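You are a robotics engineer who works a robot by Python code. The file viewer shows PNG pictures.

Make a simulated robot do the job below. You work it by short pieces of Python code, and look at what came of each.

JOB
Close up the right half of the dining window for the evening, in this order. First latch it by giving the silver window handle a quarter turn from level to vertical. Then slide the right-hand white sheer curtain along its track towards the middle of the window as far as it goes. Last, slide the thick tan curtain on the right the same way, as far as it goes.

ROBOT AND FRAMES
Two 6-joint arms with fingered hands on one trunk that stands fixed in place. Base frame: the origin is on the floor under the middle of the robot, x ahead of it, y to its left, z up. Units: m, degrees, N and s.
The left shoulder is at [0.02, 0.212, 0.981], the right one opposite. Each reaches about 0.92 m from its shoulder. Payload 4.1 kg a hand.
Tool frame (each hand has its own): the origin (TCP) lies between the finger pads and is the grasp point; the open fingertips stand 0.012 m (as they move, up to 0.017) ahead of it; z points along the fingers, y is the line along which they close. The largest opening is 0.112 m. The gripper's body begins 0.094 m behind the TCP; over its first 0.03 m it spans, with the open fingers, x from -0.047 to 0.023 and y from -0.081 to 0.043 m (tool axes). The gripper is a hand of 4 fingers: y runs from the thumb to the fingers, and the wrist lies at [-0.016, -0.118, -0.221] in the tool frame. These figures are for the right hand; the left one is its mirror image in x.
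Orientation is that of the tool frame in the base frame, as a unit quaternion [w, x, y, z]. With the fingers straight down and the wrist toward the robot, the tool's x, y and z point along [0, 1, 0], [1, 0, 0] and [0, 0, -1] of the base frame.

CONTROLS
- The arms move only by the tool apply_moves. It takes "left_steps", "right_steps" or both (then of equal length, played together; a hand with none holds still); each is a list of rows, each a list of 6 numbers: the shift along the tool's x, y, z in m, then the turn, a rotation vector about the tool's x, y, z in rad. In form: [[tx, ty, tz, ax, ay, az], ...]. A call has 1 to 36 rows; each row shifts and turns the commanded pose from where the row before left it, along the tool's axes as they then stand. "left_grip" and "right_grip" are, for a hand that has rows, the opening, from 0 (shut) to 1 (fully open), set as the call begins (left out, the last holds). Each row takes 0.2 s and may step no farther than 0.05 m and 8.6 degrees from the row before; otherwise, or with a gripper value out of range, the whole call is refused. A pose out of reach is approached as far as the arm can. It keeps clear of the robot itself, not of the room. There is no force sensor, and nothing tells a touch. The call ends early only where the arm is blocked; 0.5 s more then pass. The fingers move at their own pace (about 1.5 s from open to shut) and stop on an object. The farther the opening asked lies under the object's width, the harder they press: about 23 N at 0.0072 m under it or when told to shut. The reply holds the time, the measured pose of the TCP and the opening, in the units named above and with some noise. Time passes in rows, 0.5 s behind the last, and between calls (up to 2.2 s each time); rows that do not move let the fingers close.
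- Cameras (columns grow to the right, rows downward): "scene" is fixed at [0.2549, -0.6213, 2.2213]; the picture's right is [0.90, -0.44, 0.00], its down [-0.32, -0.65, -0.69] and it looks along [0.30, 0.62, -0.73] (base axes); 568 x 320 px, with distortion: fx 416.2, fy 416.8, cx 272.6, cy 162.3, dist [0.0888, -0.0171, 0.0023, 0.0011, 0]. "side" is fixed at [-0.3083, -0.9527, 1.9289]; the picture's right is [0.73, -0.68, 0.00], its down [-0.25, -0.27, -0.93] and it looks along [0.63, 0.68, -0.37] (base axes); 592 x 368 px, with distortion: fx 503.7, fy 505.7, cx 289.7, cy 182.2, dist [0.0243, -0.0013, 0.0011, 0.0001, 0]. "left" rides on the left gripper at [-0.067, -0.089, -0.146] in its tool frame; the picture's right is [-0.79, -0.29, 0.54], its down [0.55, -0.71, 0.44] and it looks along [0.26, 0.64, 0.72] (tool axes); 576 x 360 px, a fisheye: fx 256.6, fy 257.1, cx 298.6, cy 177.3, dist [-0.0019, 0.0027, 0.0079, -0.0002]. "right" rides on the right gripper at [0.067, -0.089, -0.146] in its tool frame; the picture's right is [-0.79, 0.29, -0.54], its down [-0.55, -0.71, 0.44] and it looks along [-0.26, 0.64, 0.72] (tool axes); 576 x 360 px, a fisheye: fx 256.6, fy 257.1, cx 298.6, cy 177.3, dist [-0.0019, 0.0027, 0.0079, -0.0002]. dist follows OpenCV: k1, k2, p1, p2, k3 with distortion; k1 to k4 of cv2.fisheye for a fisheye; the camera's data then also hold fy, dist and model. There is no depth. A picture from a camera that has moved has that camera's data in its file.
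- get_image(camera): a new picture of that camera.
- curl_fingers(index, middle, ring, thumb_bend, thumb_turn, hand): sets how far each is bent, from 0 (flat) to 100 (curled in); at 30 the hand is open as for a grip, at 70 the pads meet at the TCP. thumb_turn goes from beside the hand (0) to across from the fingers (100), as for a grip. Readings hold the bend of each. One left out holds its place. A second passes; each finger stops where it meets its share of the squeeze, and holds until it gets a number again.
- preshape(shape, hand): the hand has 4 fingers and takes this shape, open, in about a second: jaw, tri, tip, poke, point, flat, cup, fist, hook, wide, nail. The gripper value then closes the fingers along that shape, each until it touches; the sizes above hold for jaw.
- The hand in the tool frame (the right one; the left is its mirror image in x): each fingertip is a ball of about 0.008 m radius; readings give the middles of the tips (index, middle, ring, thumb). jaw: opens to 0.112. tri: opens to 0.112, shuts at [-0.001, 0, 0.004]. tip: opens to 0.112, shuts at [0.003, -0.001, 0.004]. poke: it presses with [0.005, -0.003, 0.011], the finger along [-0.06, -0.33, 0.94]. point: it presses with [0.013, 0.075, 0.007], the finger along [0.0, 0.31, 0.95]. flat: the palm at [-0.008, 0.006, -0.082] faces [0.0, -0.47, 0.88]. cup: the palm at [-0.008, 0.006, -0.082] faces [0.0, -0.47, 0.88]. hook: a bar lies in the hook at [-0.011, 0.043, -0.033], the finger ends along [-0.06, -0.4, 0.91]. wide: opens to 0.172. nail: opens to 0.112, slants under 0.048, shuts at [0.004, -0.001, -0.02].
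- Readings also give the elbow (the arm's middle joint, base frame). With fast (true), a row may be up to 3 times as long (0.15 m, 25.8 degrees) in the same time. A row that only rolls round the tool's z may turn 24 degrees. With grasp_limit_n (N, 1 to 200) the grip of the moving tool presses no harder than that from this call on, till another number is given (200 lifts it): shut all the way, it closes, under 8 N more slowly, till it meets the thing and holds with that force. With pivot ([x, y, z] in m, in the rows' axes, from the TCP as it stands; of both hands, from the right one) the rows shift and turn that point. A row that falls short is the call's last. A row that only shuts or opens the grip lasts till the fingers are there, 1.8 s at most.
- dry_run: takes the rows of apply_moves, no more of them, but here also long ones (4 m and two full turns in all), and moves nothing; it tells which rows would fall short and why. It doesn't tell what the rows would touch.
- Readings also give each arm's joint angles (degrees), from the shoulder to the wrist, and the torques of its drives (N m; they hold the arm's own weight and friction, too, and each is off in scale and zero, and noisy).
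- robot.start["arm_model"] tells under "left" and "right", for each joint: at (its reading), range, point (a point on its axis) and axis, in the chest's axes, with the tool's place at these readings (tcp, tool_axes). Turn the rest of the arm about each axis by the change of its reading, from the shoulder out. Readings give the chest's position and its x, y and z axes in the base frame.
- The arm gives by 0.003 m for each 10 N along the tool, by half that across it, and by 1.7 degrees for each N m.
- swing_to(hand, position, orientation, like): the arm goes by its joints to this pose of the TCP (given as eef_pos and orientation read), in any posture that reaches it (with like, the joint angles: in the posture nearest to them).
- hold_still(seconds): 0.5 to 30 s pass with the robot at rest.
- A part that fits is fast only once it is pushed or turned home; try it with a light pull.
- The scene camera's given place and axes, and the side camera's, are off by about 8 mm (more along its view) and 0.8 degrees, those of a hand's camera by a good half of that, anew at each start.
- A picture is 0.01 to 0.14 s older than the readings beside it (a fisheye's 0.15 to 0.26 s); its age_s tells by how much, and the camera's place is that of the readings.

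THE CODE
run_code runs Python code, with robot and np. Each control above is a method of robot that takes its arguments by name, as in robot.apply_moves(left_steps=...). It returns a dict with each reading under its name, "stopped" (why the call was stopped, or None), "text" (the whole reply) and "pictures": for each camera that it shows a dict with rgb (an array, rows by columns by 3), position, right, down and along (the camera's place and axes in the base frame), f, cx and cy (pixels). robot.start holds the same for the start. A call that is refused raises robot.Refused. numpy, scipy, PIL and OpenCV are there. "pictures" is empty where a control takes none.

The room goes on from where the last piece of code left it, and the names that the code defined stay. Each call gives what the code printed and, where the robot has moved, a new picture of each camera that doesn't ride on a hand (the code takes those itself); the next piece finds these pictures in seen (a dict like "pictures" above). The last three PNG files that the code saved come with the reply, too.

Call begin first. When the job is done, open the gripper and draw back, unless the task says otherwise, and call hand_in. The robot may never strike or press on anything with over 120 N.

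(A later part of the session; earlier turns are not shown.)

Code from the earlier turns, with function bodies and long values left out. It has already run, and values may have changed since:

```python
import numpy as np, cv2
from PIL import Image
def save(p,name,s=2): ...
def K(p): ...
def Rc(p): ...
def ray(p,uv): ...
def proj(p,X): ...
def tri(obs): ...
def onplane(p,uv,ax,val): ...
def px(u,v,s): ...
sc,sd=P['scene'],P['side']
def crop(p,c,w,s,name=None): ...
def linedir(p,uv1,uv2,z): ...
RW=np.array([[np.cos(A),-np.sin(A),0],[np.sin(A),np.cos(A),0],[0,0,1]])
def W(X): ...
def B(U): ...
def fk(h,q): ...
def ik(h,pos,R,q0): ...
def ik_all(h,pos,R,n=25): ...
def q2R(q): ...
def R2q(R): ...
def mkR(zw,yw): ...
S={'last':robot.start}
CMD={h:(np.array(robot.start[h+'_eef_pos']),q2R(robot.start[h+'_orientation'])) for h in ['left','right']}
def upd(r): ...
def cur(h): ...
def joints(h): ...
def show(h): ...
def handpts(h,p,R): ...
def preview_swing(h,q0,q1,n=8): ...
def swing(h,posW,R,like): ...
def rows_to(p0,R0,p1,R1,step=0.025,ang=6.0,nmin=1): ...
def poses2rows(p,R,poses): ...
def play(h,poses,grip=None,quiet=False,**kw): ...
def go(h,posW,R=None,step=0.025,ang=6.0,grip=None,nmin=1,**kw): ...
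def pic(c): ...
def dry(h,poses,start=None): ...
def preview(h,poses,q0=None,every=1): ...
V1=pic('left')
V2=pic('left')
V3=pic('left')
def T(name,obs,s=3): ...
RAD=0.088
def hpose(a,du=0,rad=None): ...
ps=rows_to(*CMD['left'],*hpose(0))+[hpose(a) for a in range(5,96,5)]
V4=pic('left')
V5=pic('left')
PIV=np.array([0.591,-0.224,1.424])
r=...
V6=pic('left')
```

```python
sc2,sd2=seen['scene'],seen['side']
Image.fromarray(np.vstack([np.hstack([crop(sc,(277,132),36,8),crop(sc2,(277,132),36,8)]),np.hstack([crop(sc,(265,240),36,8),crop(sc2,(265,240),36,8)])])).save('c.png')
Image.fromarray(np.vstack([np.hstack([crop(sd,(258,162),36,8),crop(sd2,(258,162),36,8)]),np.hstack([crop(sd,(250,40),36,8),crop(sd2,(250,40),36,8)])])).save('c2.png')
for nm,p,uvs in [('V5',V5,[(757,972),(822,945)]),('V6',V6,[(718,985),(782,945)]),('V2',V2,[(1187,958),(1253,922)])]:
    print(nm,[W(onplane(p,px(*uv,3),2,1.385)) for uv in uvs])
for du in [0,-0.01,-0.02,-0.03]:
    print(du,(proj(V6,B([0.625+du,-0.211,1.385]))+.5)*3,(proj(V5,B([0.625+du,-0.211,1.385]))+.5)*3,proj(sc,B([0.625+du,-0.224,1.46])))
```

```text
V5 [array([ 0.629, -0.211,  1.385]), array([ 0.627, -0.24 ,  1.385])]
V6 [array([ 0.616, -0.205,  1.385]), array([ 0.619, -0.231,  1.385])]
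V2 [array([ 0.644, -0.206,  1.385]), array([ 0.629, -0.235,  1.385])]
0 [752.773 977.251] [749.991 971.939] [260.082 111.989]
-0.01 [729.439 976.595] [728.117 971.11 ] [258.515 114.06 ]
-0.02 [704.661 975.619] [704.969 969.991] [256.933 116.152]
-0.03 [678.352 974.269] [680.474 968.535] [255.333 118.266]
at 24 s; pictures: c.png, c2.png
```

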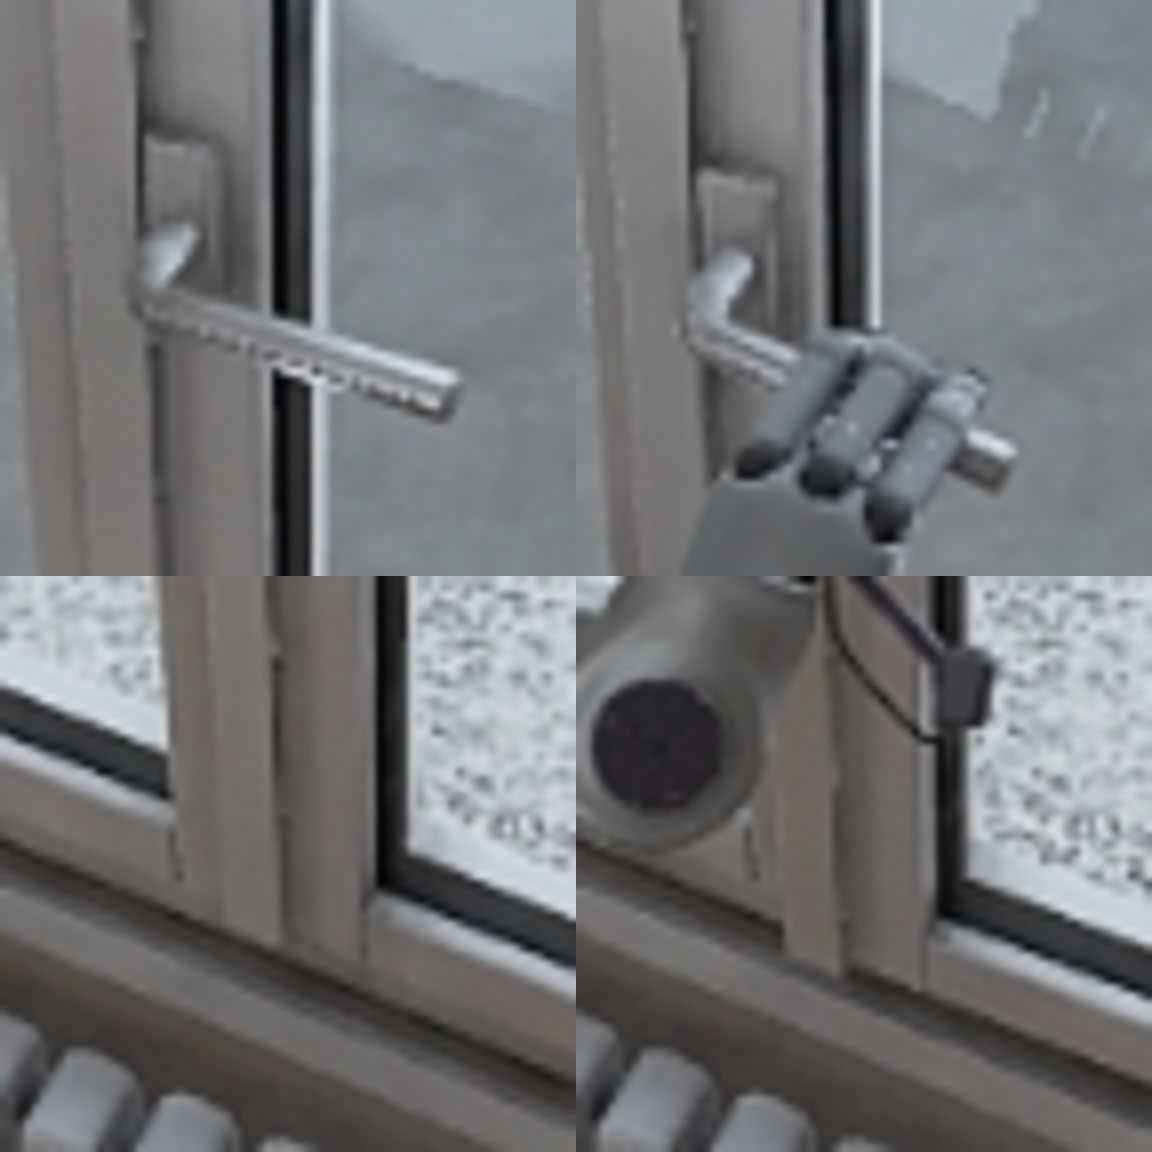

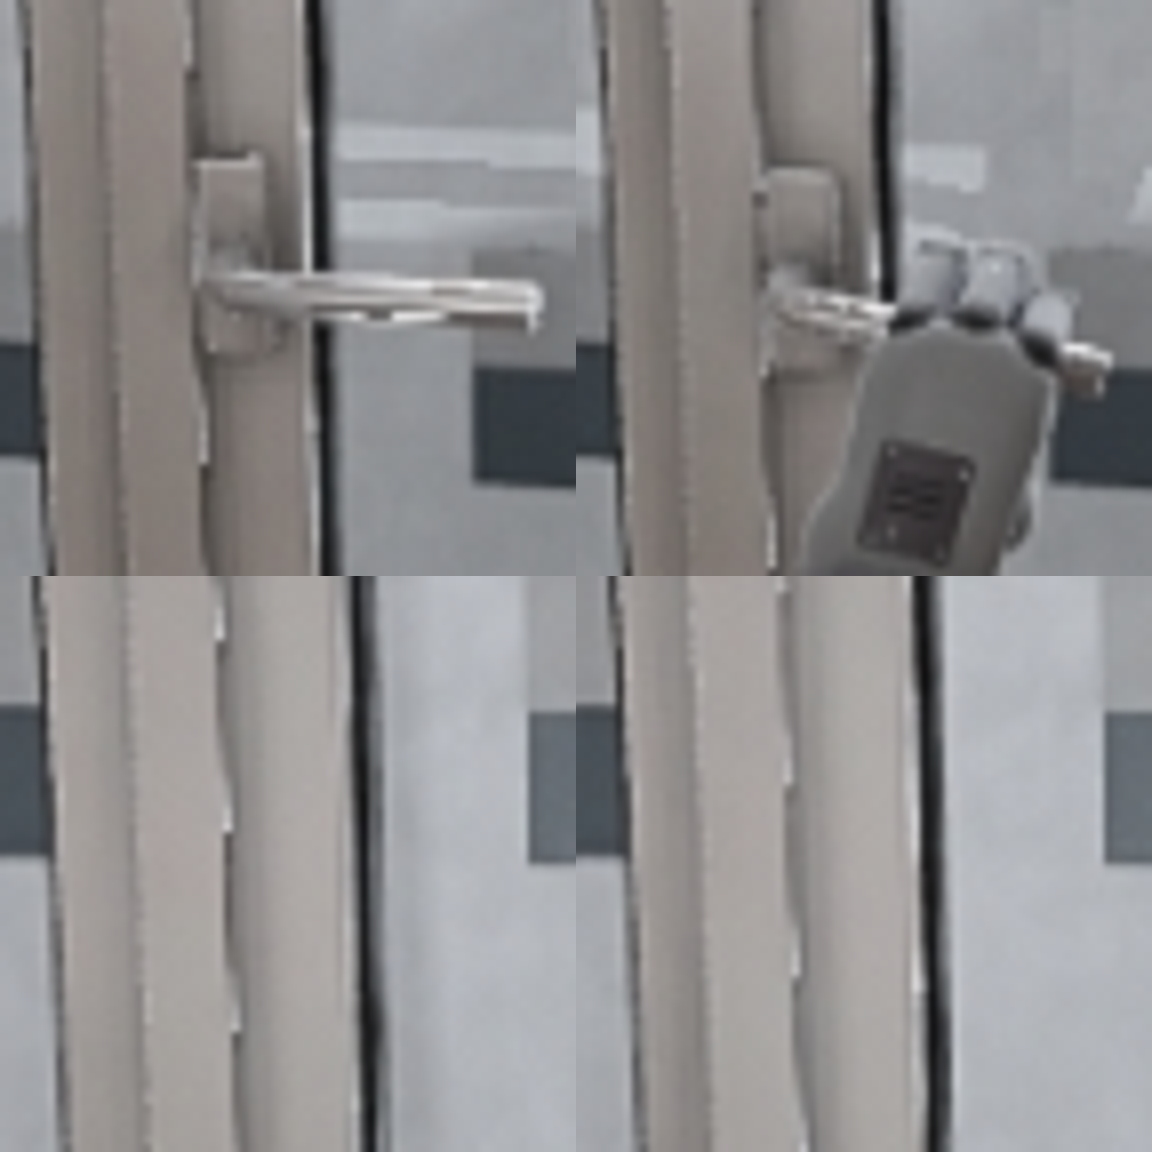

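```python
def gasket(p):
    g=np.asarray(p['rgb']).astype(float).mean(2); xs=[]
    for y in range(20,100):
        row=g[y,268:290]; i=np.argmin(row); seg=row[max(i-3,0):i+4]; w=np.clip(0.55*np.median(row)-seg,0,None)+1e-9
        xs.append(268+max(i-3,0)+(w*np.arange(len(seg))).sum()/w.sum())
    return np.mean(xs)
g0=gasket(sc); print(g0,gasket(sc2))
def sash():
    return round(gasket(pic('scene'))-g0,2)
for du in [0.006,0.012,0.016]:
    r=play('left',[hpose(12,du-0.002),hpose(12,du)])
    print(du,'sash px',sash(),r['left_fingertips'])
V7=pic('left'); save(V7,'l.png',3)
```

```text
275.5464525594363 272.3629215407371
left W [ 0.596 -0.311  1.407] z [1.    0.005 0.001] y [-0.    -0.206  0.979] w 0.0044 q [ -26.8   34.3    0.    80.5 -151.1   78.2  103.4] tq [ -5.16 -14.05   0.33  -7.19  -0.49   0.39   0.06] err [-0.001 -0.001  0.001] stopped None t 25.0
0.006 sash px -3.35 [[-0.0069, 0.0059, 0.0022], [0.0111, 0.0033, 0.0019], [0.0288, 0.0084, -0.0007], [0.0014, -0.0031, 0.0003]]
left W [ 0.602 -0.312  1.406] z [ 1.     0.001 -0.   ] y [ 0.001 -0.209  0.978] w 0.0013 q [ -26.3   34.6    0.    79.6 -151.4   77.3  103.6] tq [ -5.5  -14.74   0.29  -6.77  -0.36   0.61   0.04] err [-0.001 -0.002 -0.   ] stopped None t 25.9
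0.012 sash px -3.37 [[-0.0063, 0.0077, 0.0042], [0.0106, 0.0052, 0.0036], [0.0292, 0.0092, 0.0001], [0.0, -0.0043, 0.0013]]
left W [ 0.606 -0.312  1.407] z [ 1. -0.  0.] y [-0.    -0.208  0.978] w 0.0 q [ -25.9   34.8    0.    79.  -151.6   76.8  103.7] tq [ -5.55 -14.61   0.32  -7.02  -0.37   0.56   0.05] err [-0.001 -0.002  0.001] stopped None t 26.7
0.016 sash px -3.37 [[-0.0064, 0.0061, 0.0031], [0.0105, 0.0035, 0.0039], [0.0294, 0.0047, -0.0003], [0.0013, -0.0024, 0.0018]]
at 27 s; pictures: scene, side, l.png
```

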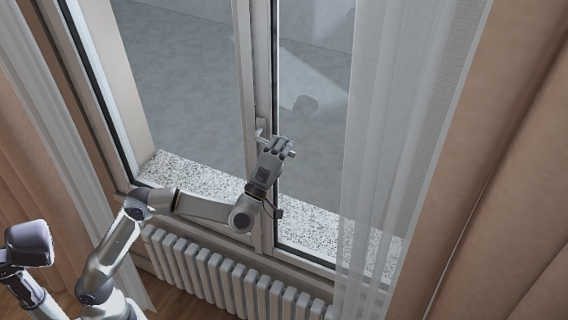

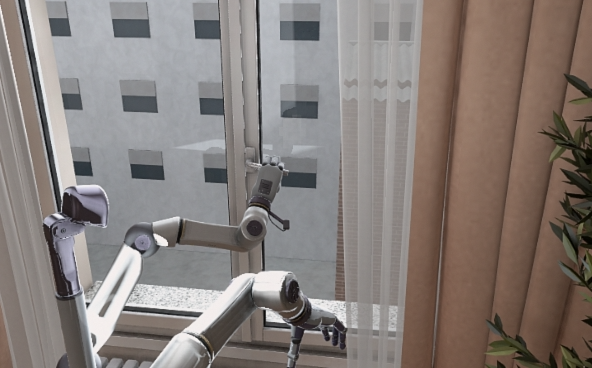

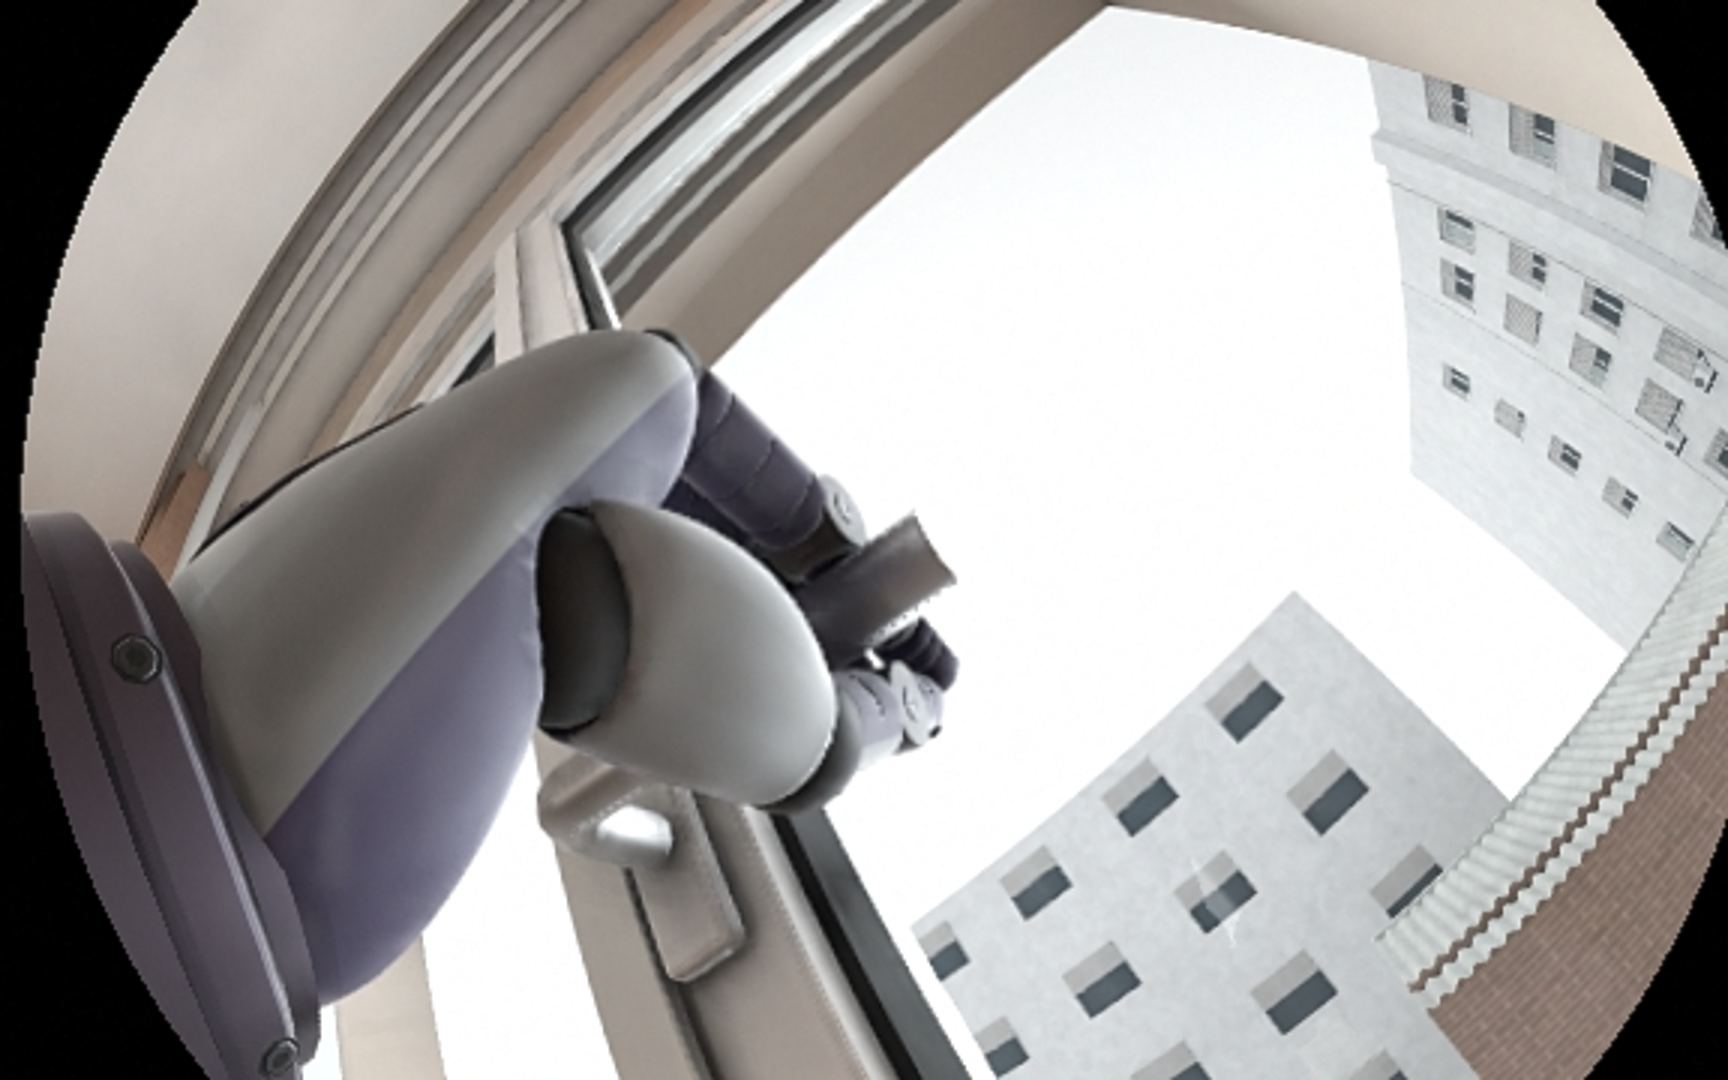

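```python
def onu(p,uv,u):
    o,d=ray(p,uv);ow,dw=RW.T@o,RW.T@d; return (ow+dw*(u-ow[0])/dw[0]).round(4)
print(onu(V7,px(935,547,3),0.5655),onu(V6,px(973,578,3),0.566),onu(V5,px(1018,622,3),0.584))
play('left',[CMD['left']]*5,grip=0.5)
go('left',W(hpose(12,-0.07)[0]),step=0.01)
upd(robot.hold_still(seconds=0.5))
print(sash())
V8=pic('left'); save(V8,'l.png',3)
```

```text
[ 0.566 -0.343  1.396] [ 0.566 -0.344  1.396] [ 0.584 -0.346  1.421]
left W [ 0.606 -0.312  1.407] z [ 1. -0.  0.] y [-0.    -0.208  0.978] w 0.0549 q [ -25.9   34.8    0.    79.  -151.6   76.8  103.7] tq [ -5.49 -14.7    0.28  -7.08  -0.33   0.56   0.05] err [-0.002 -0.002  0.001] stopped None t 28.9
left W [ 0.52  -0.312  1.406] z [1.    0.002 0.001] y [-0.001 -0.209  0.978] w 0.0549 q [ -34.7   31.4    0.    89.9 -147.1   87.2  100.7] tq [ -4.91 -13.75   0.28  -6.69  -0.37   0.58  -0.01] err [-0.001 -0.002  0.   ] stopped None t 31.2
-3.37
at 32 s; pictures: scene, side, l.png
```

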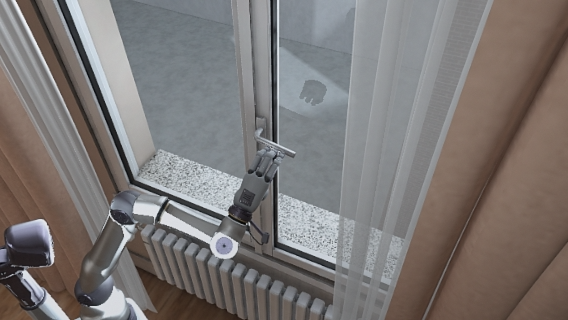

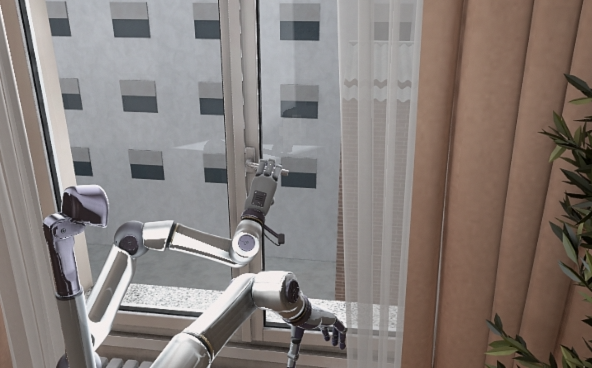

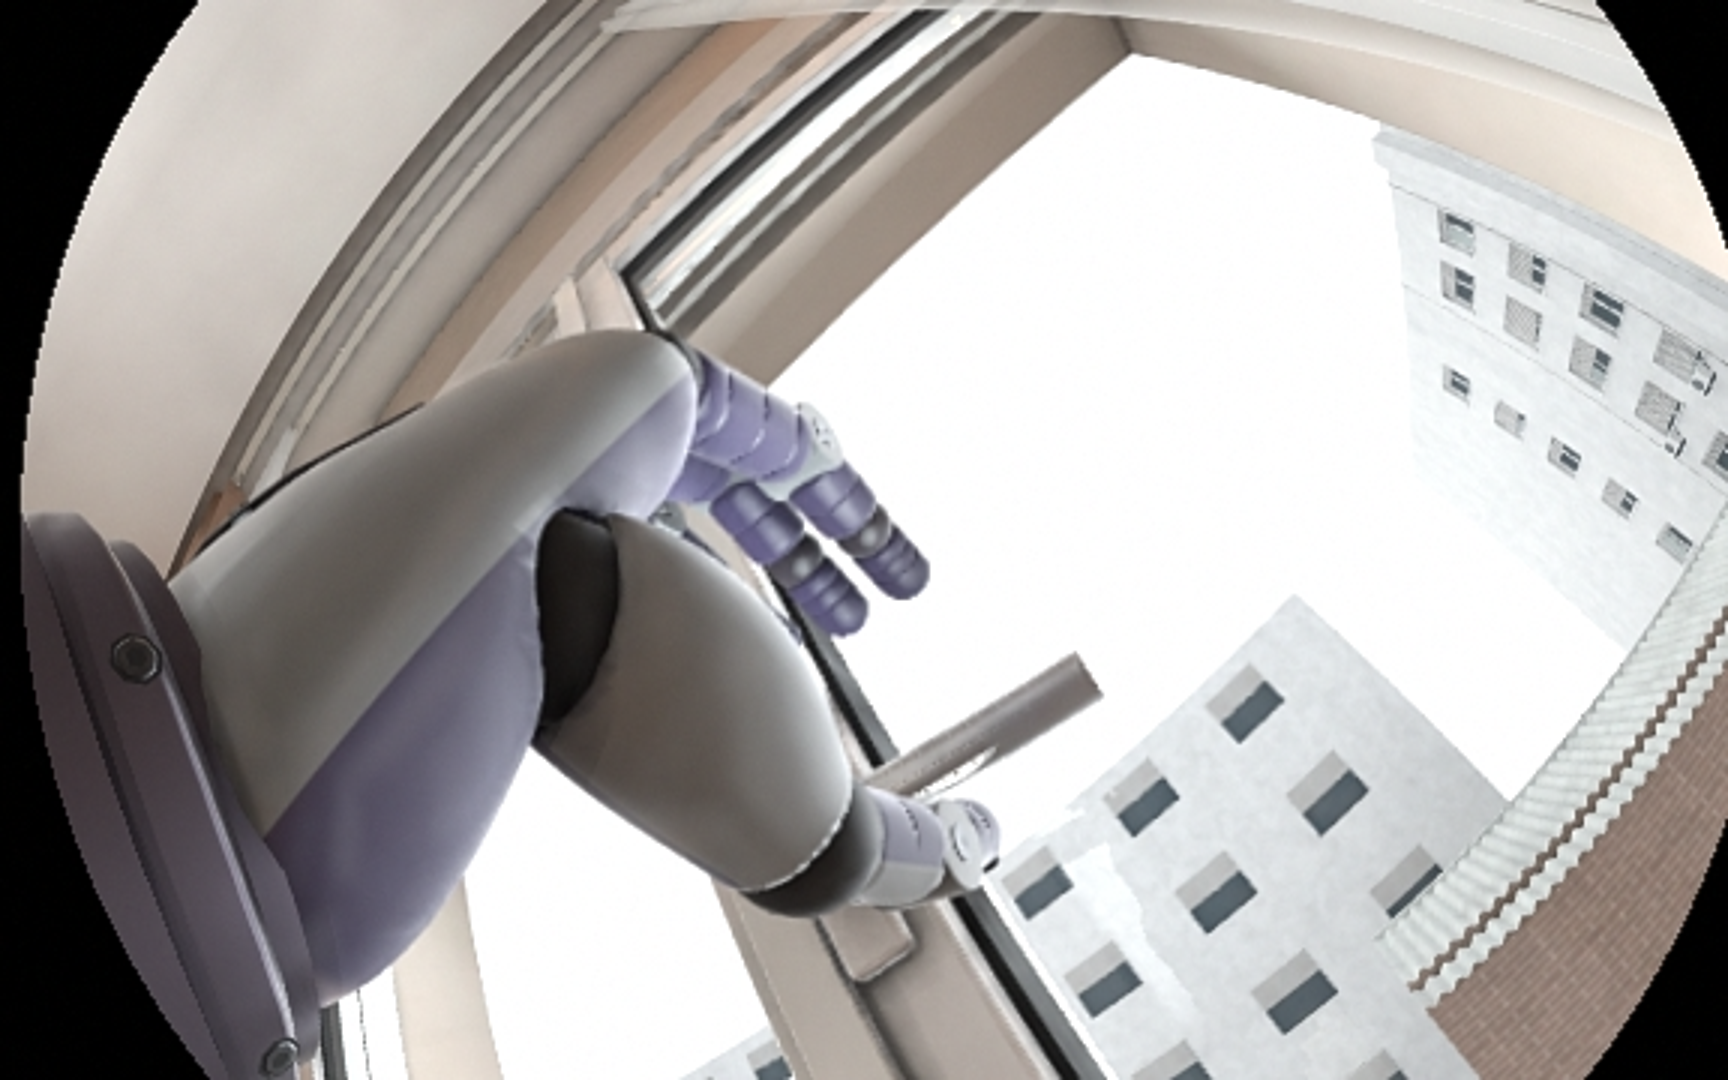

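```python
tp=T('tip',[(V6,(973,578)),(V7,(935,547)),(V8,(1089,673))])
PIV=np.array([0.581,-0.224,1.422])
go('left',W(hpose(12,-0.020)[0]),step=0.01)
r=play('left',[CMD['left']]*5,grip=0.0)
print('sash',sash(),r['left_fingertips'])
for du in [-0.014,-0.008]:
    r=play('left',[hpose(12,du-0.003),hpose(12,du)])
    print(du,'sash px',sash(),r['left_fingertips'])
V9=pic('left'); save(V9,'l.png',3)
```

```text
tip [ 0.571 -0.343  1.401] [0.0004, 0.0004, 0.0001]
left W [ 0.56  -0.311  1.405] z [ 1.    -0.002  0.001] y [-0.001 -0.209  0.978] w 0.0549 q [ -30.4   32.6    0.    85.8 -149.4   82.8  102.4] tq [ -5.02 -13.17   0.29  -7.1   -0.47   0.44   0.07] err [-0.001 -0.001  0.001] stopped None t 33.0
left W [ 0.56  -0.311  1.405] z [ 1.    -0.002  0.001] y [-0.001 -0.209  0.978] w 0.0001 q [ -30.4   32.6    0.    85.8 -149.4   82.8  102.4] tq [ -5.16 -13.83   0.28  -6.99  -0.4    0.53   0.03] err [-0.001 -0.001  0.001] stopped None t 37.3
sash -0.04 [[-0.0072, 0.0074, 0.0033], [0.0113, 0.0039, 0.0042], [0.0286, 0.0048, 0.0001], [0.001, -0.0014, 0.0019]]
left W [ 0.566 -0.311  1.403] z [ 1. -0.  0.] y [-0.    -0.208  0.978] w 0.0001 q [ -29.8   32.9    0.    85.  -149.7   82.1  102.6] tq [ -5.1  -13.86   0.31  -6.68  -0.38   0.52   0.05] err [-0.001 -0.001 -0.   ] stopped None t 38.0
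-0.014 sash px -0.04 [[-0.0072, 0.0074, 0.0033], [0.0113, 0.0039, 0.0042], [0.0286, 0.0048, 0.0001], [0.001, -0.0014, 0.0019]]
left W [ 0.568 -0.311  1.405] z [1.    0.001 0.006] y [-0.006 -0.209  0.978] w 0.0001 q [ -29.5   33.     0.    84.6 -150.    81.8  102.7] tq [ -0.54 -12.91   0.31  -7.25   1.17   0.13  -0.03] err [-0.005 -0.001  0.001] stopped None t 38.7
-0.008 sash px 0.01 [[-0.0072, 0.0074, 0.0033], [0.0113, 0.0021, 0.0026], [0.0286, 0.0048, 0.0001], [0.001, -0.0014, 0.0019]]
at 39 s; pictures: scene, side, l.png
```

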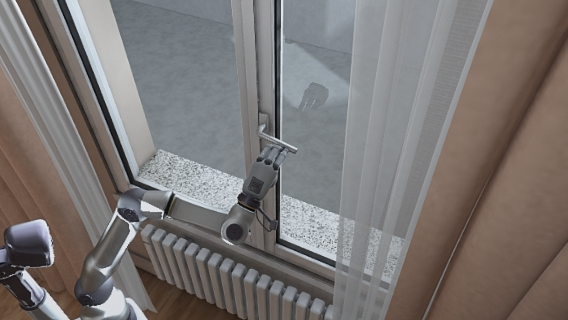

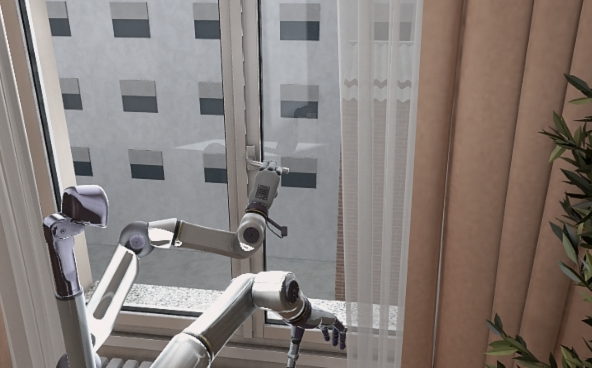

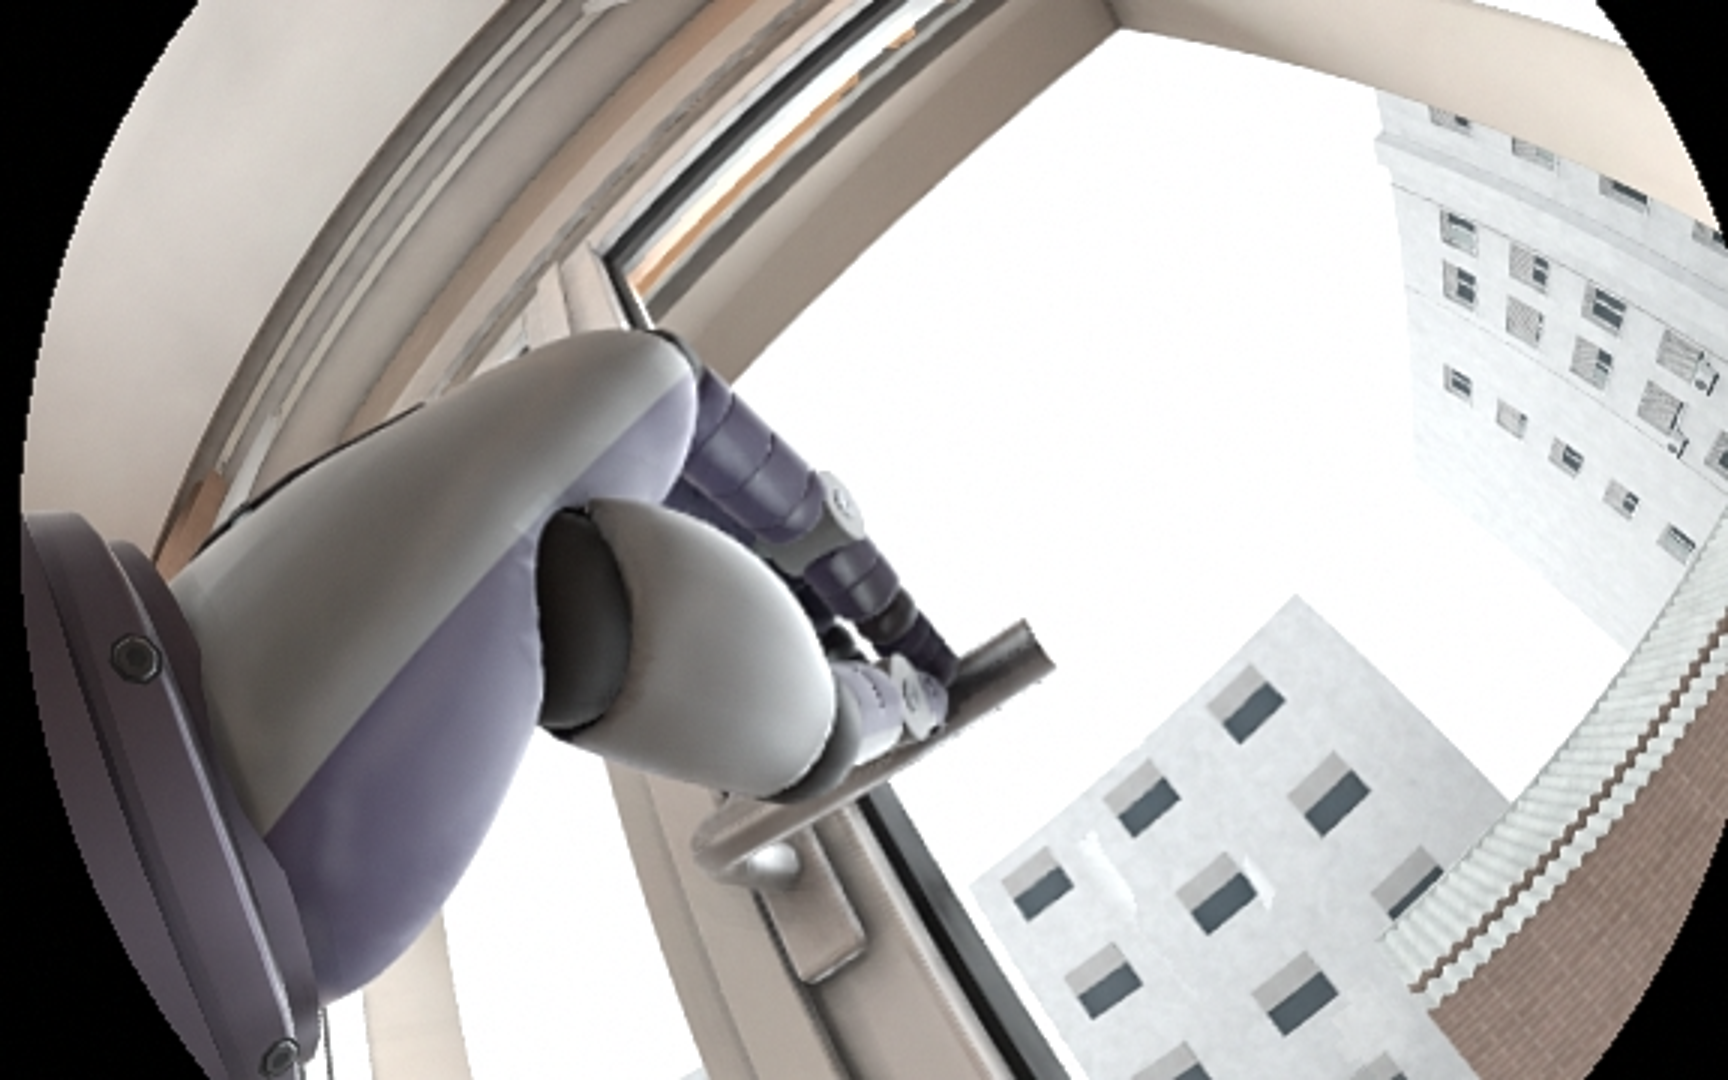

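```python
go('left',W(hpose(12,-0.03)[0]),step=0.01)
play('left',[CMD['left']]*4,grip=0.4)
PIV=np.array([0.582,-0.224,1.423])
go('left',W(hpose(12,0)[0]),step=0.008)
r=play('left',[CMD['left']]*5,grip=0.0)
print('sash',sash(),r['left_fingertips'])
for a0 in [12,21]:
    if abs(sash())>0.4: break
    r=play('left',[hpose(a0+a) for a in (3,6,9)])
    print(a0+9,'sash',sash(),r['left_fingertips'])
V9=pic('left'); save(V9,'l.png',3)
```

```text
left W [ 0.55  -0.311  1.403] z [ 1.    -0.003 -0.   ] y [-0.001 -0.211  0.978] w 0.0001 q [ -31.5   32.3    0.    87.2 -148.8   84.1  102.1] tq [ -5.14 -13.26   0.32  -7.16  -0.35   0.61   0.01] err [-0.001 -0.001 -0.   ] stopped None t 39.6
left W [ 0.55  -0.311  1.403] z [ 1.    -0.002  0.001] y [-0.001 -0.209  0.978] w 0.0438 q [ -31.5   32.3    0.    87.1 -148.8   84.1  102.1] tq [ -5.09 -13.7    0.28  -6.98  -0.42   0.55   0.02] err [-0.001 -0.001 -0.   ] stopped None t 41.4
left W [ 0.581 -0.31   1.405] z [ 1. -0.  0.] y [-0.    -0.208  0.978] w 0.0438 q [ -28.2   33.5    0.    83.2 -150.5   80.3  103.2] tq [ -5.41 -14.11   0.33  -6.78  -0.43   0.61   0.05] err [-0.001 -0.     0.   ] stopped None t 42.7
left W [ 0.58  -0.311  1.405] z [ 1.    -0.     0.003] y [-0.003 -0.209  0.978] w 0.015 q [ -28.2   33.4    0.    83.3 -150.6   80.3  103.1] tq [ -4.7  -13.84   0.26  -6.86  -0.06   0.51   0.06] err [-0.002 -0.001  0.001] stopped None t 45.6
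sash 0.0 [[-0.0079, 0.0175, 0.0037], [0.0109, 0.0179, 0.0042], [0.0301, 0.0165, -0.0005], [-0.0001, -0.0107, 0.0033]]
left W [ 0.581 -0.307  1.391] z [ 1.    -0.002 -0.003] y [ 0.002 -0.358  0.933] w 0.0149 q [ -27.3   30.1    0.    88.6 -152.1   76.3   98. ] tq [ -3.97 -12.84   0.33  -6.32   0.26   0.52  -0.03] err [-0.002 -0.001 -0.   ] stopped None t 46.6
21 sash 0.01 [[-0.0079, 0.0175, 0.0037], [0.0109, 0.0179, 0.0042], [0.0301, 0.0147, 0.0001], [0.0, -0.0093, 0.0028]]
left W [ 0.58 -0.3   1.38] z [1.    0.003 0.   ] y [ 0.001 -0.497  0.868] w 0.015 q [ -26.1   26.9    0.    93.3 -153.7   71.9   92.6] tq [ -3.99 -11.18   0.29  -5.83   0.28   0.13   0.03] err [-0.002 -0.     0.001] stopped None t 47.5
30 sash -0.0 [[-0.0079, 0.0175, 0.0037], [0.0109, 0.0179, 0.0042], [0.0302, 0.0151, -0.0013], [0.0, -0.0093, 0.0028]]
at 47 s; pictures: scene, side, l.png
```

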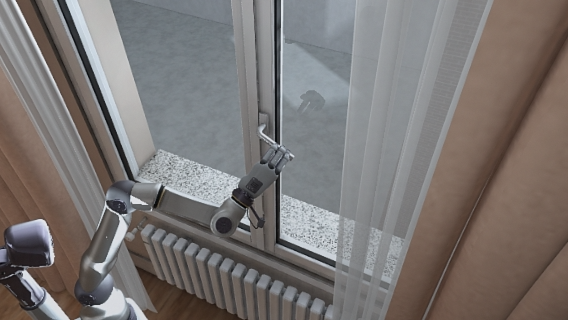

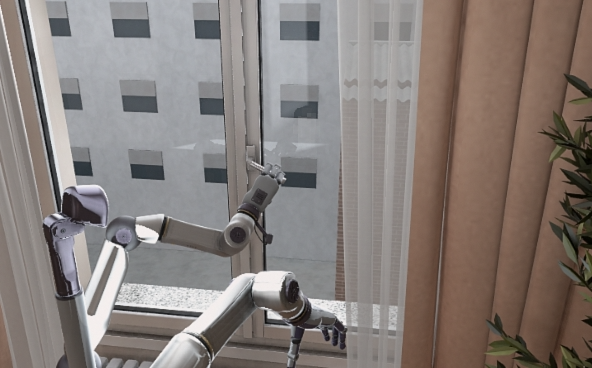

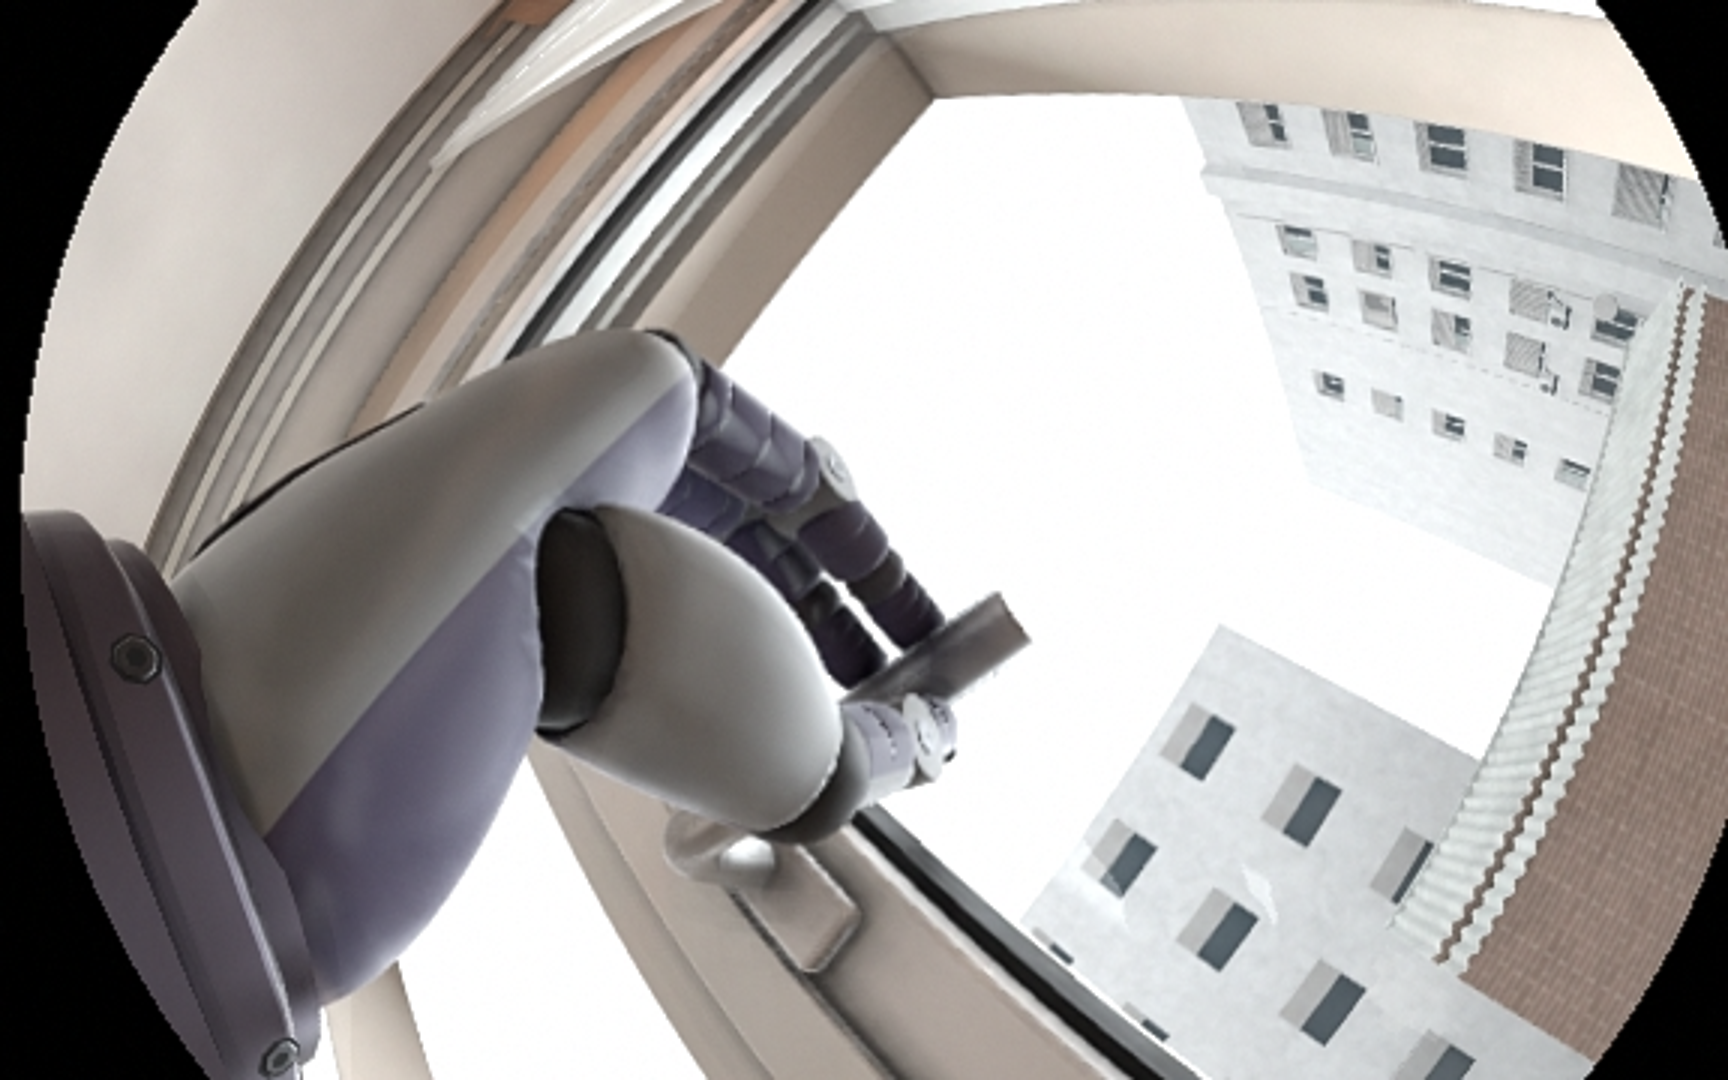

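```python
for a0 in [30,42,54,66,78]:
    r=play('left',[hpose(a0+a) for a in (3,6,9,12)])
    s=sash(); print(a0+12,'sash',s,r['left_fingertips'])
    e=np.linalg.norm(cur('left')[0]-CMD['left'][0])
    if abs(s)>0.4 or e>0.006 or r['left_gripper_width']<0.008: break
V9=pic('left'); save(V9,'l.png',3)
```

```text
left W [ 0.58  -0.288  1.366] z [1.    0.003 0.004] y [-0.001 -0.666  0.746] w 0.015 q [ -24.6   22.7    0.    98.5 -155.1   65.3   84.7] tq [ -2.94 -10.15   0.28  -5.81   0.39   0.24   0.15] err [-0.002  0.001  0.002] stopped None t 48.7
42 sash 0.0 [[-0.0079, 0.0175, 0.0037], [0.0109, 0.0179, 0.0042], [0.0302, 0.0151, -0.0013], [0.0, -0.0093, 0.0028]]
left W [ 0.579 -0.278  1.353] z [1.    0.    0.001] y [-0.001 -0.808  0.589] w 0.0155 q [ -23.6   18.3    0.   102.2 -154.3   56.9   74.8] tq [ -3.21 -10.01   0.33  -6.69   0.51   0.62   0.  ] err [-0.003 -0.002  0.001] stopped None t 49.8
54 sash 0.0 [[-0.0079, 0.0175, 0.0037], [0.0109, 0.0179, 0.0042], [0.0302, 0.0151, -0.0013], [-0.0016, -0.0094, 0.0022]]
left W [ 0.581 -0.261  1.343] z [ 1.    -0.001  0.004] y [-0.003 -0.913  0.407] w 0.0156 q [ -22.8   14.3    0.   104.7 -151.6   48.7   63.4] tq [ -2.33 -10.71   0.32  -7.52   0.21   1.32  -0.04] err [-0.001 -0.001  0.   ] stopped None t 51.1
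66 sash -0.04 [[-0.0079, 0.0175, 0.0037], [0.0108, 0.018, 0.0047], [0.0302, 0.0151, -0.0013], [-0.0016, -0.0094, 0.0022]]
left W [ 0.58  -0.245  1.337] z [ 1.    -0.002 -0.002] y [-0.002 -0.978  0.209] w 0.0158 q [ -23.    10.7    0.   106.  -144.3   40.5   47.8] tq [ -2.82 -10.35   0.32  -8.55   0.1    1.38  -0.1 ] err [-0.002 -0.003 -0.   ] stopped None t 52.2
78 sash -0.02 [[-0.0083, 0.019, 0.0037], [0.011, 0.0183, 0.0035], [0.0302, 0.0151, -0.0013], [-0.0016, -0.0094, 0.0022]]
left W [ 0.58  -0.224  1.333] z [ 1.    -0.004 -0.005] y [-0.004 -1.     0.001] w 0.0156 q [ -24.5    7.9    0.   106.4 -130.4   35.1   26.1] tq [ -4.1  -10.26   0.31 -11.16  -1.21   1.26  -0.32] err [-0.002 -0.    -0.002] stopped None t 54.2
90 sash -0.02 [[-0.0081, 0.0187, 0.0043], [0.0101, 0.017, 0.0038], [0.0293, 0.0145, 0.0012], [-0.0016, -0.0094, 0.0022]]
at 54 s; pictures: scene, side, l.png
```

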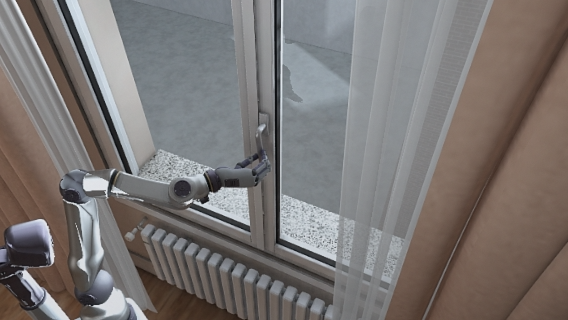

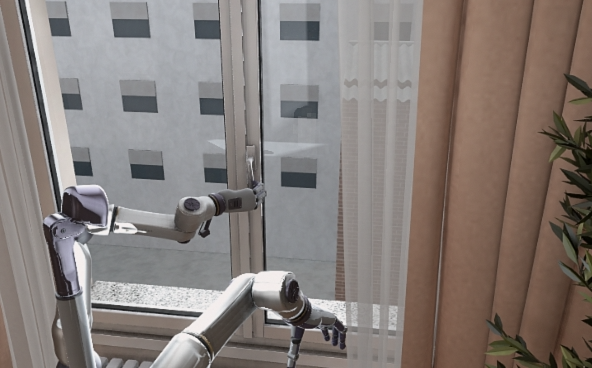

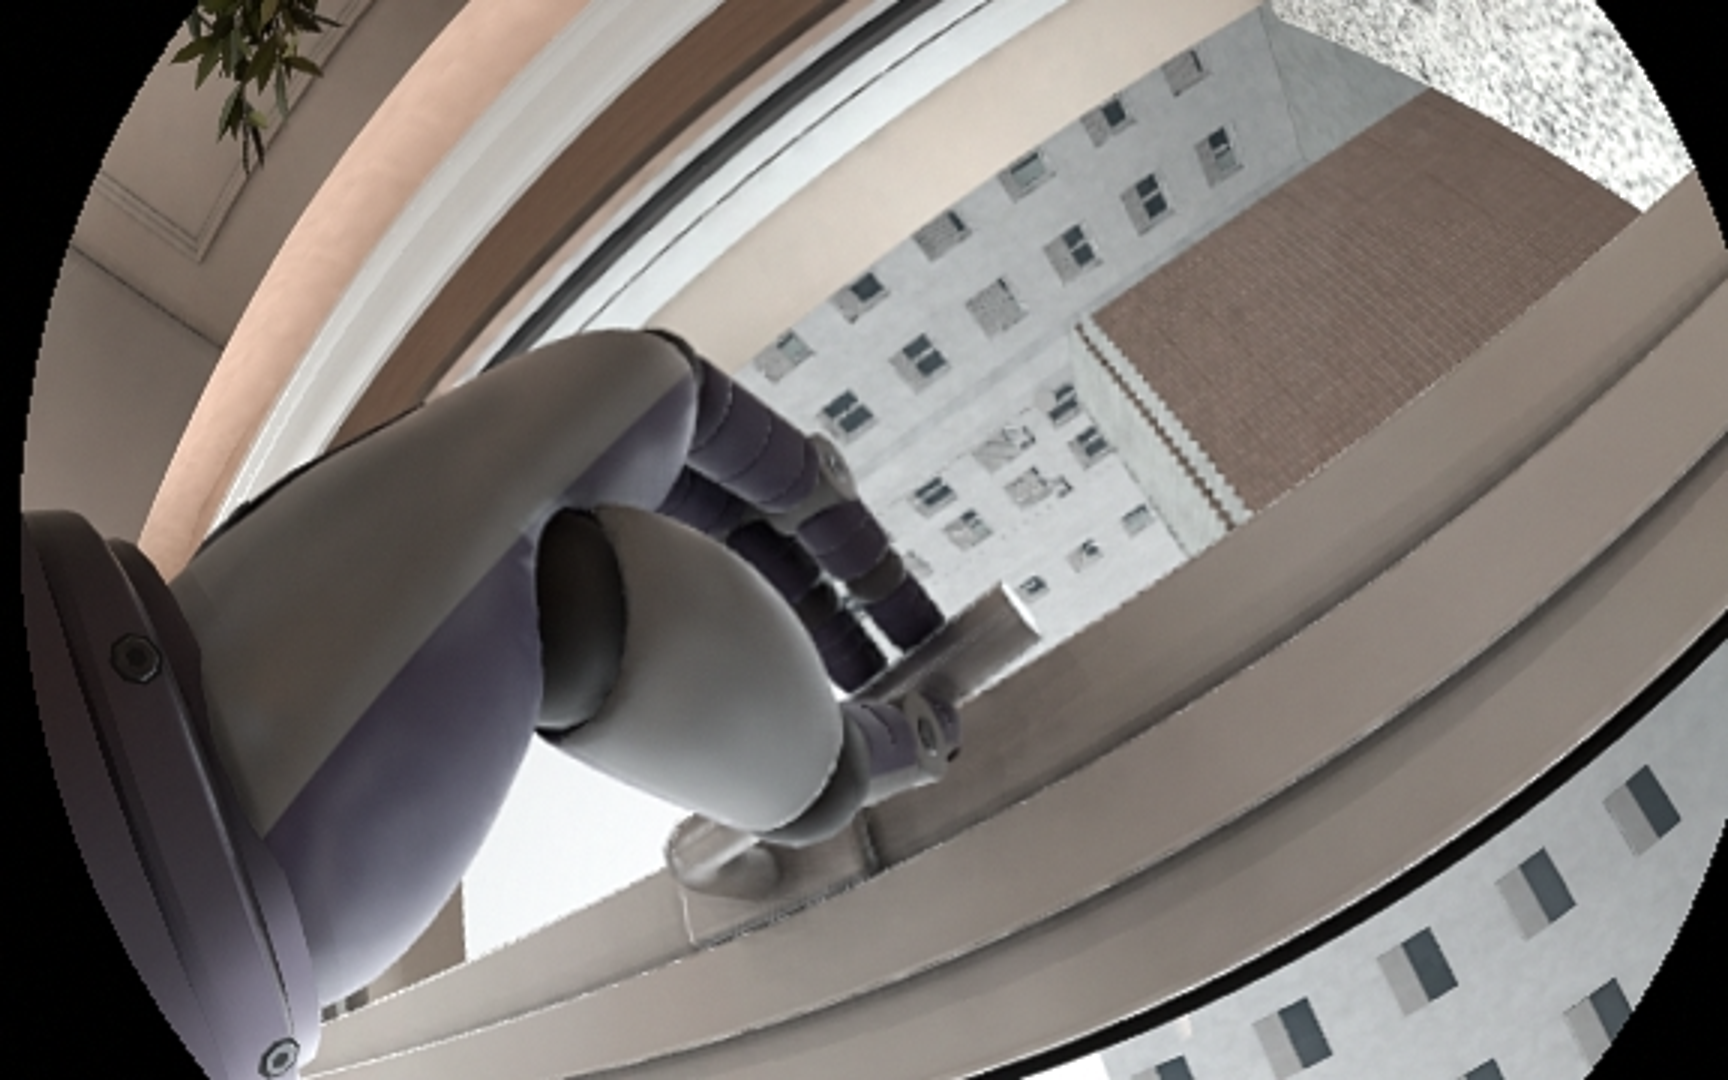

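```python
def levang(p,uvtip,uvbend=None):
    t=onu(p,px(*uvtip,3),0.586); print('tip',t,'angle',np.degrees(np.arctan2(1.4215-t[2],-0.2255-t[1])))
    if uvbend: print('bend',onu(p,px(*uvbend,3),0.586))
levang(V5,(1018,622),(688,835))
levang(V9,(1021,611),(697,845))
r=play('left',[hpose(91.5),hpose(93)]); print(r['left_fingertips'])
V10=pic('left'); save(V10,'l.png',3)
```

```text
tip [ 0.586 -0.346  1.423] angle -0.5724616780725678
bend [ 0.586 -0.234  1.418]
tip [ 0.586 -0.229  1.301] angle 88.52754715901679
bend [ 0.586 -0.217  1.412]
left W [ 0.579 -0.221  1.333] z [ 1.    -0.008 -0.005] y [-0.008 -0.999 -0.051] w 0.0156 q [ -25.     7.4    0.   106.3 -126.5   34.3   20.4] tq [ -4.23 -10.78   0.3  -11.04  -1.32   1.28  -0.34] err [-0.003 -0.002 -0.002] stopped None t 55.0
[[-0.0081, 0.0187, 0.0043], [0.011, 0.0168, 0.0029], [0.03, 0.0143, 0.001], [-0.0016, -0.0094, 0.0022]]
at 55 s; pictures: scene, side, l.png
```

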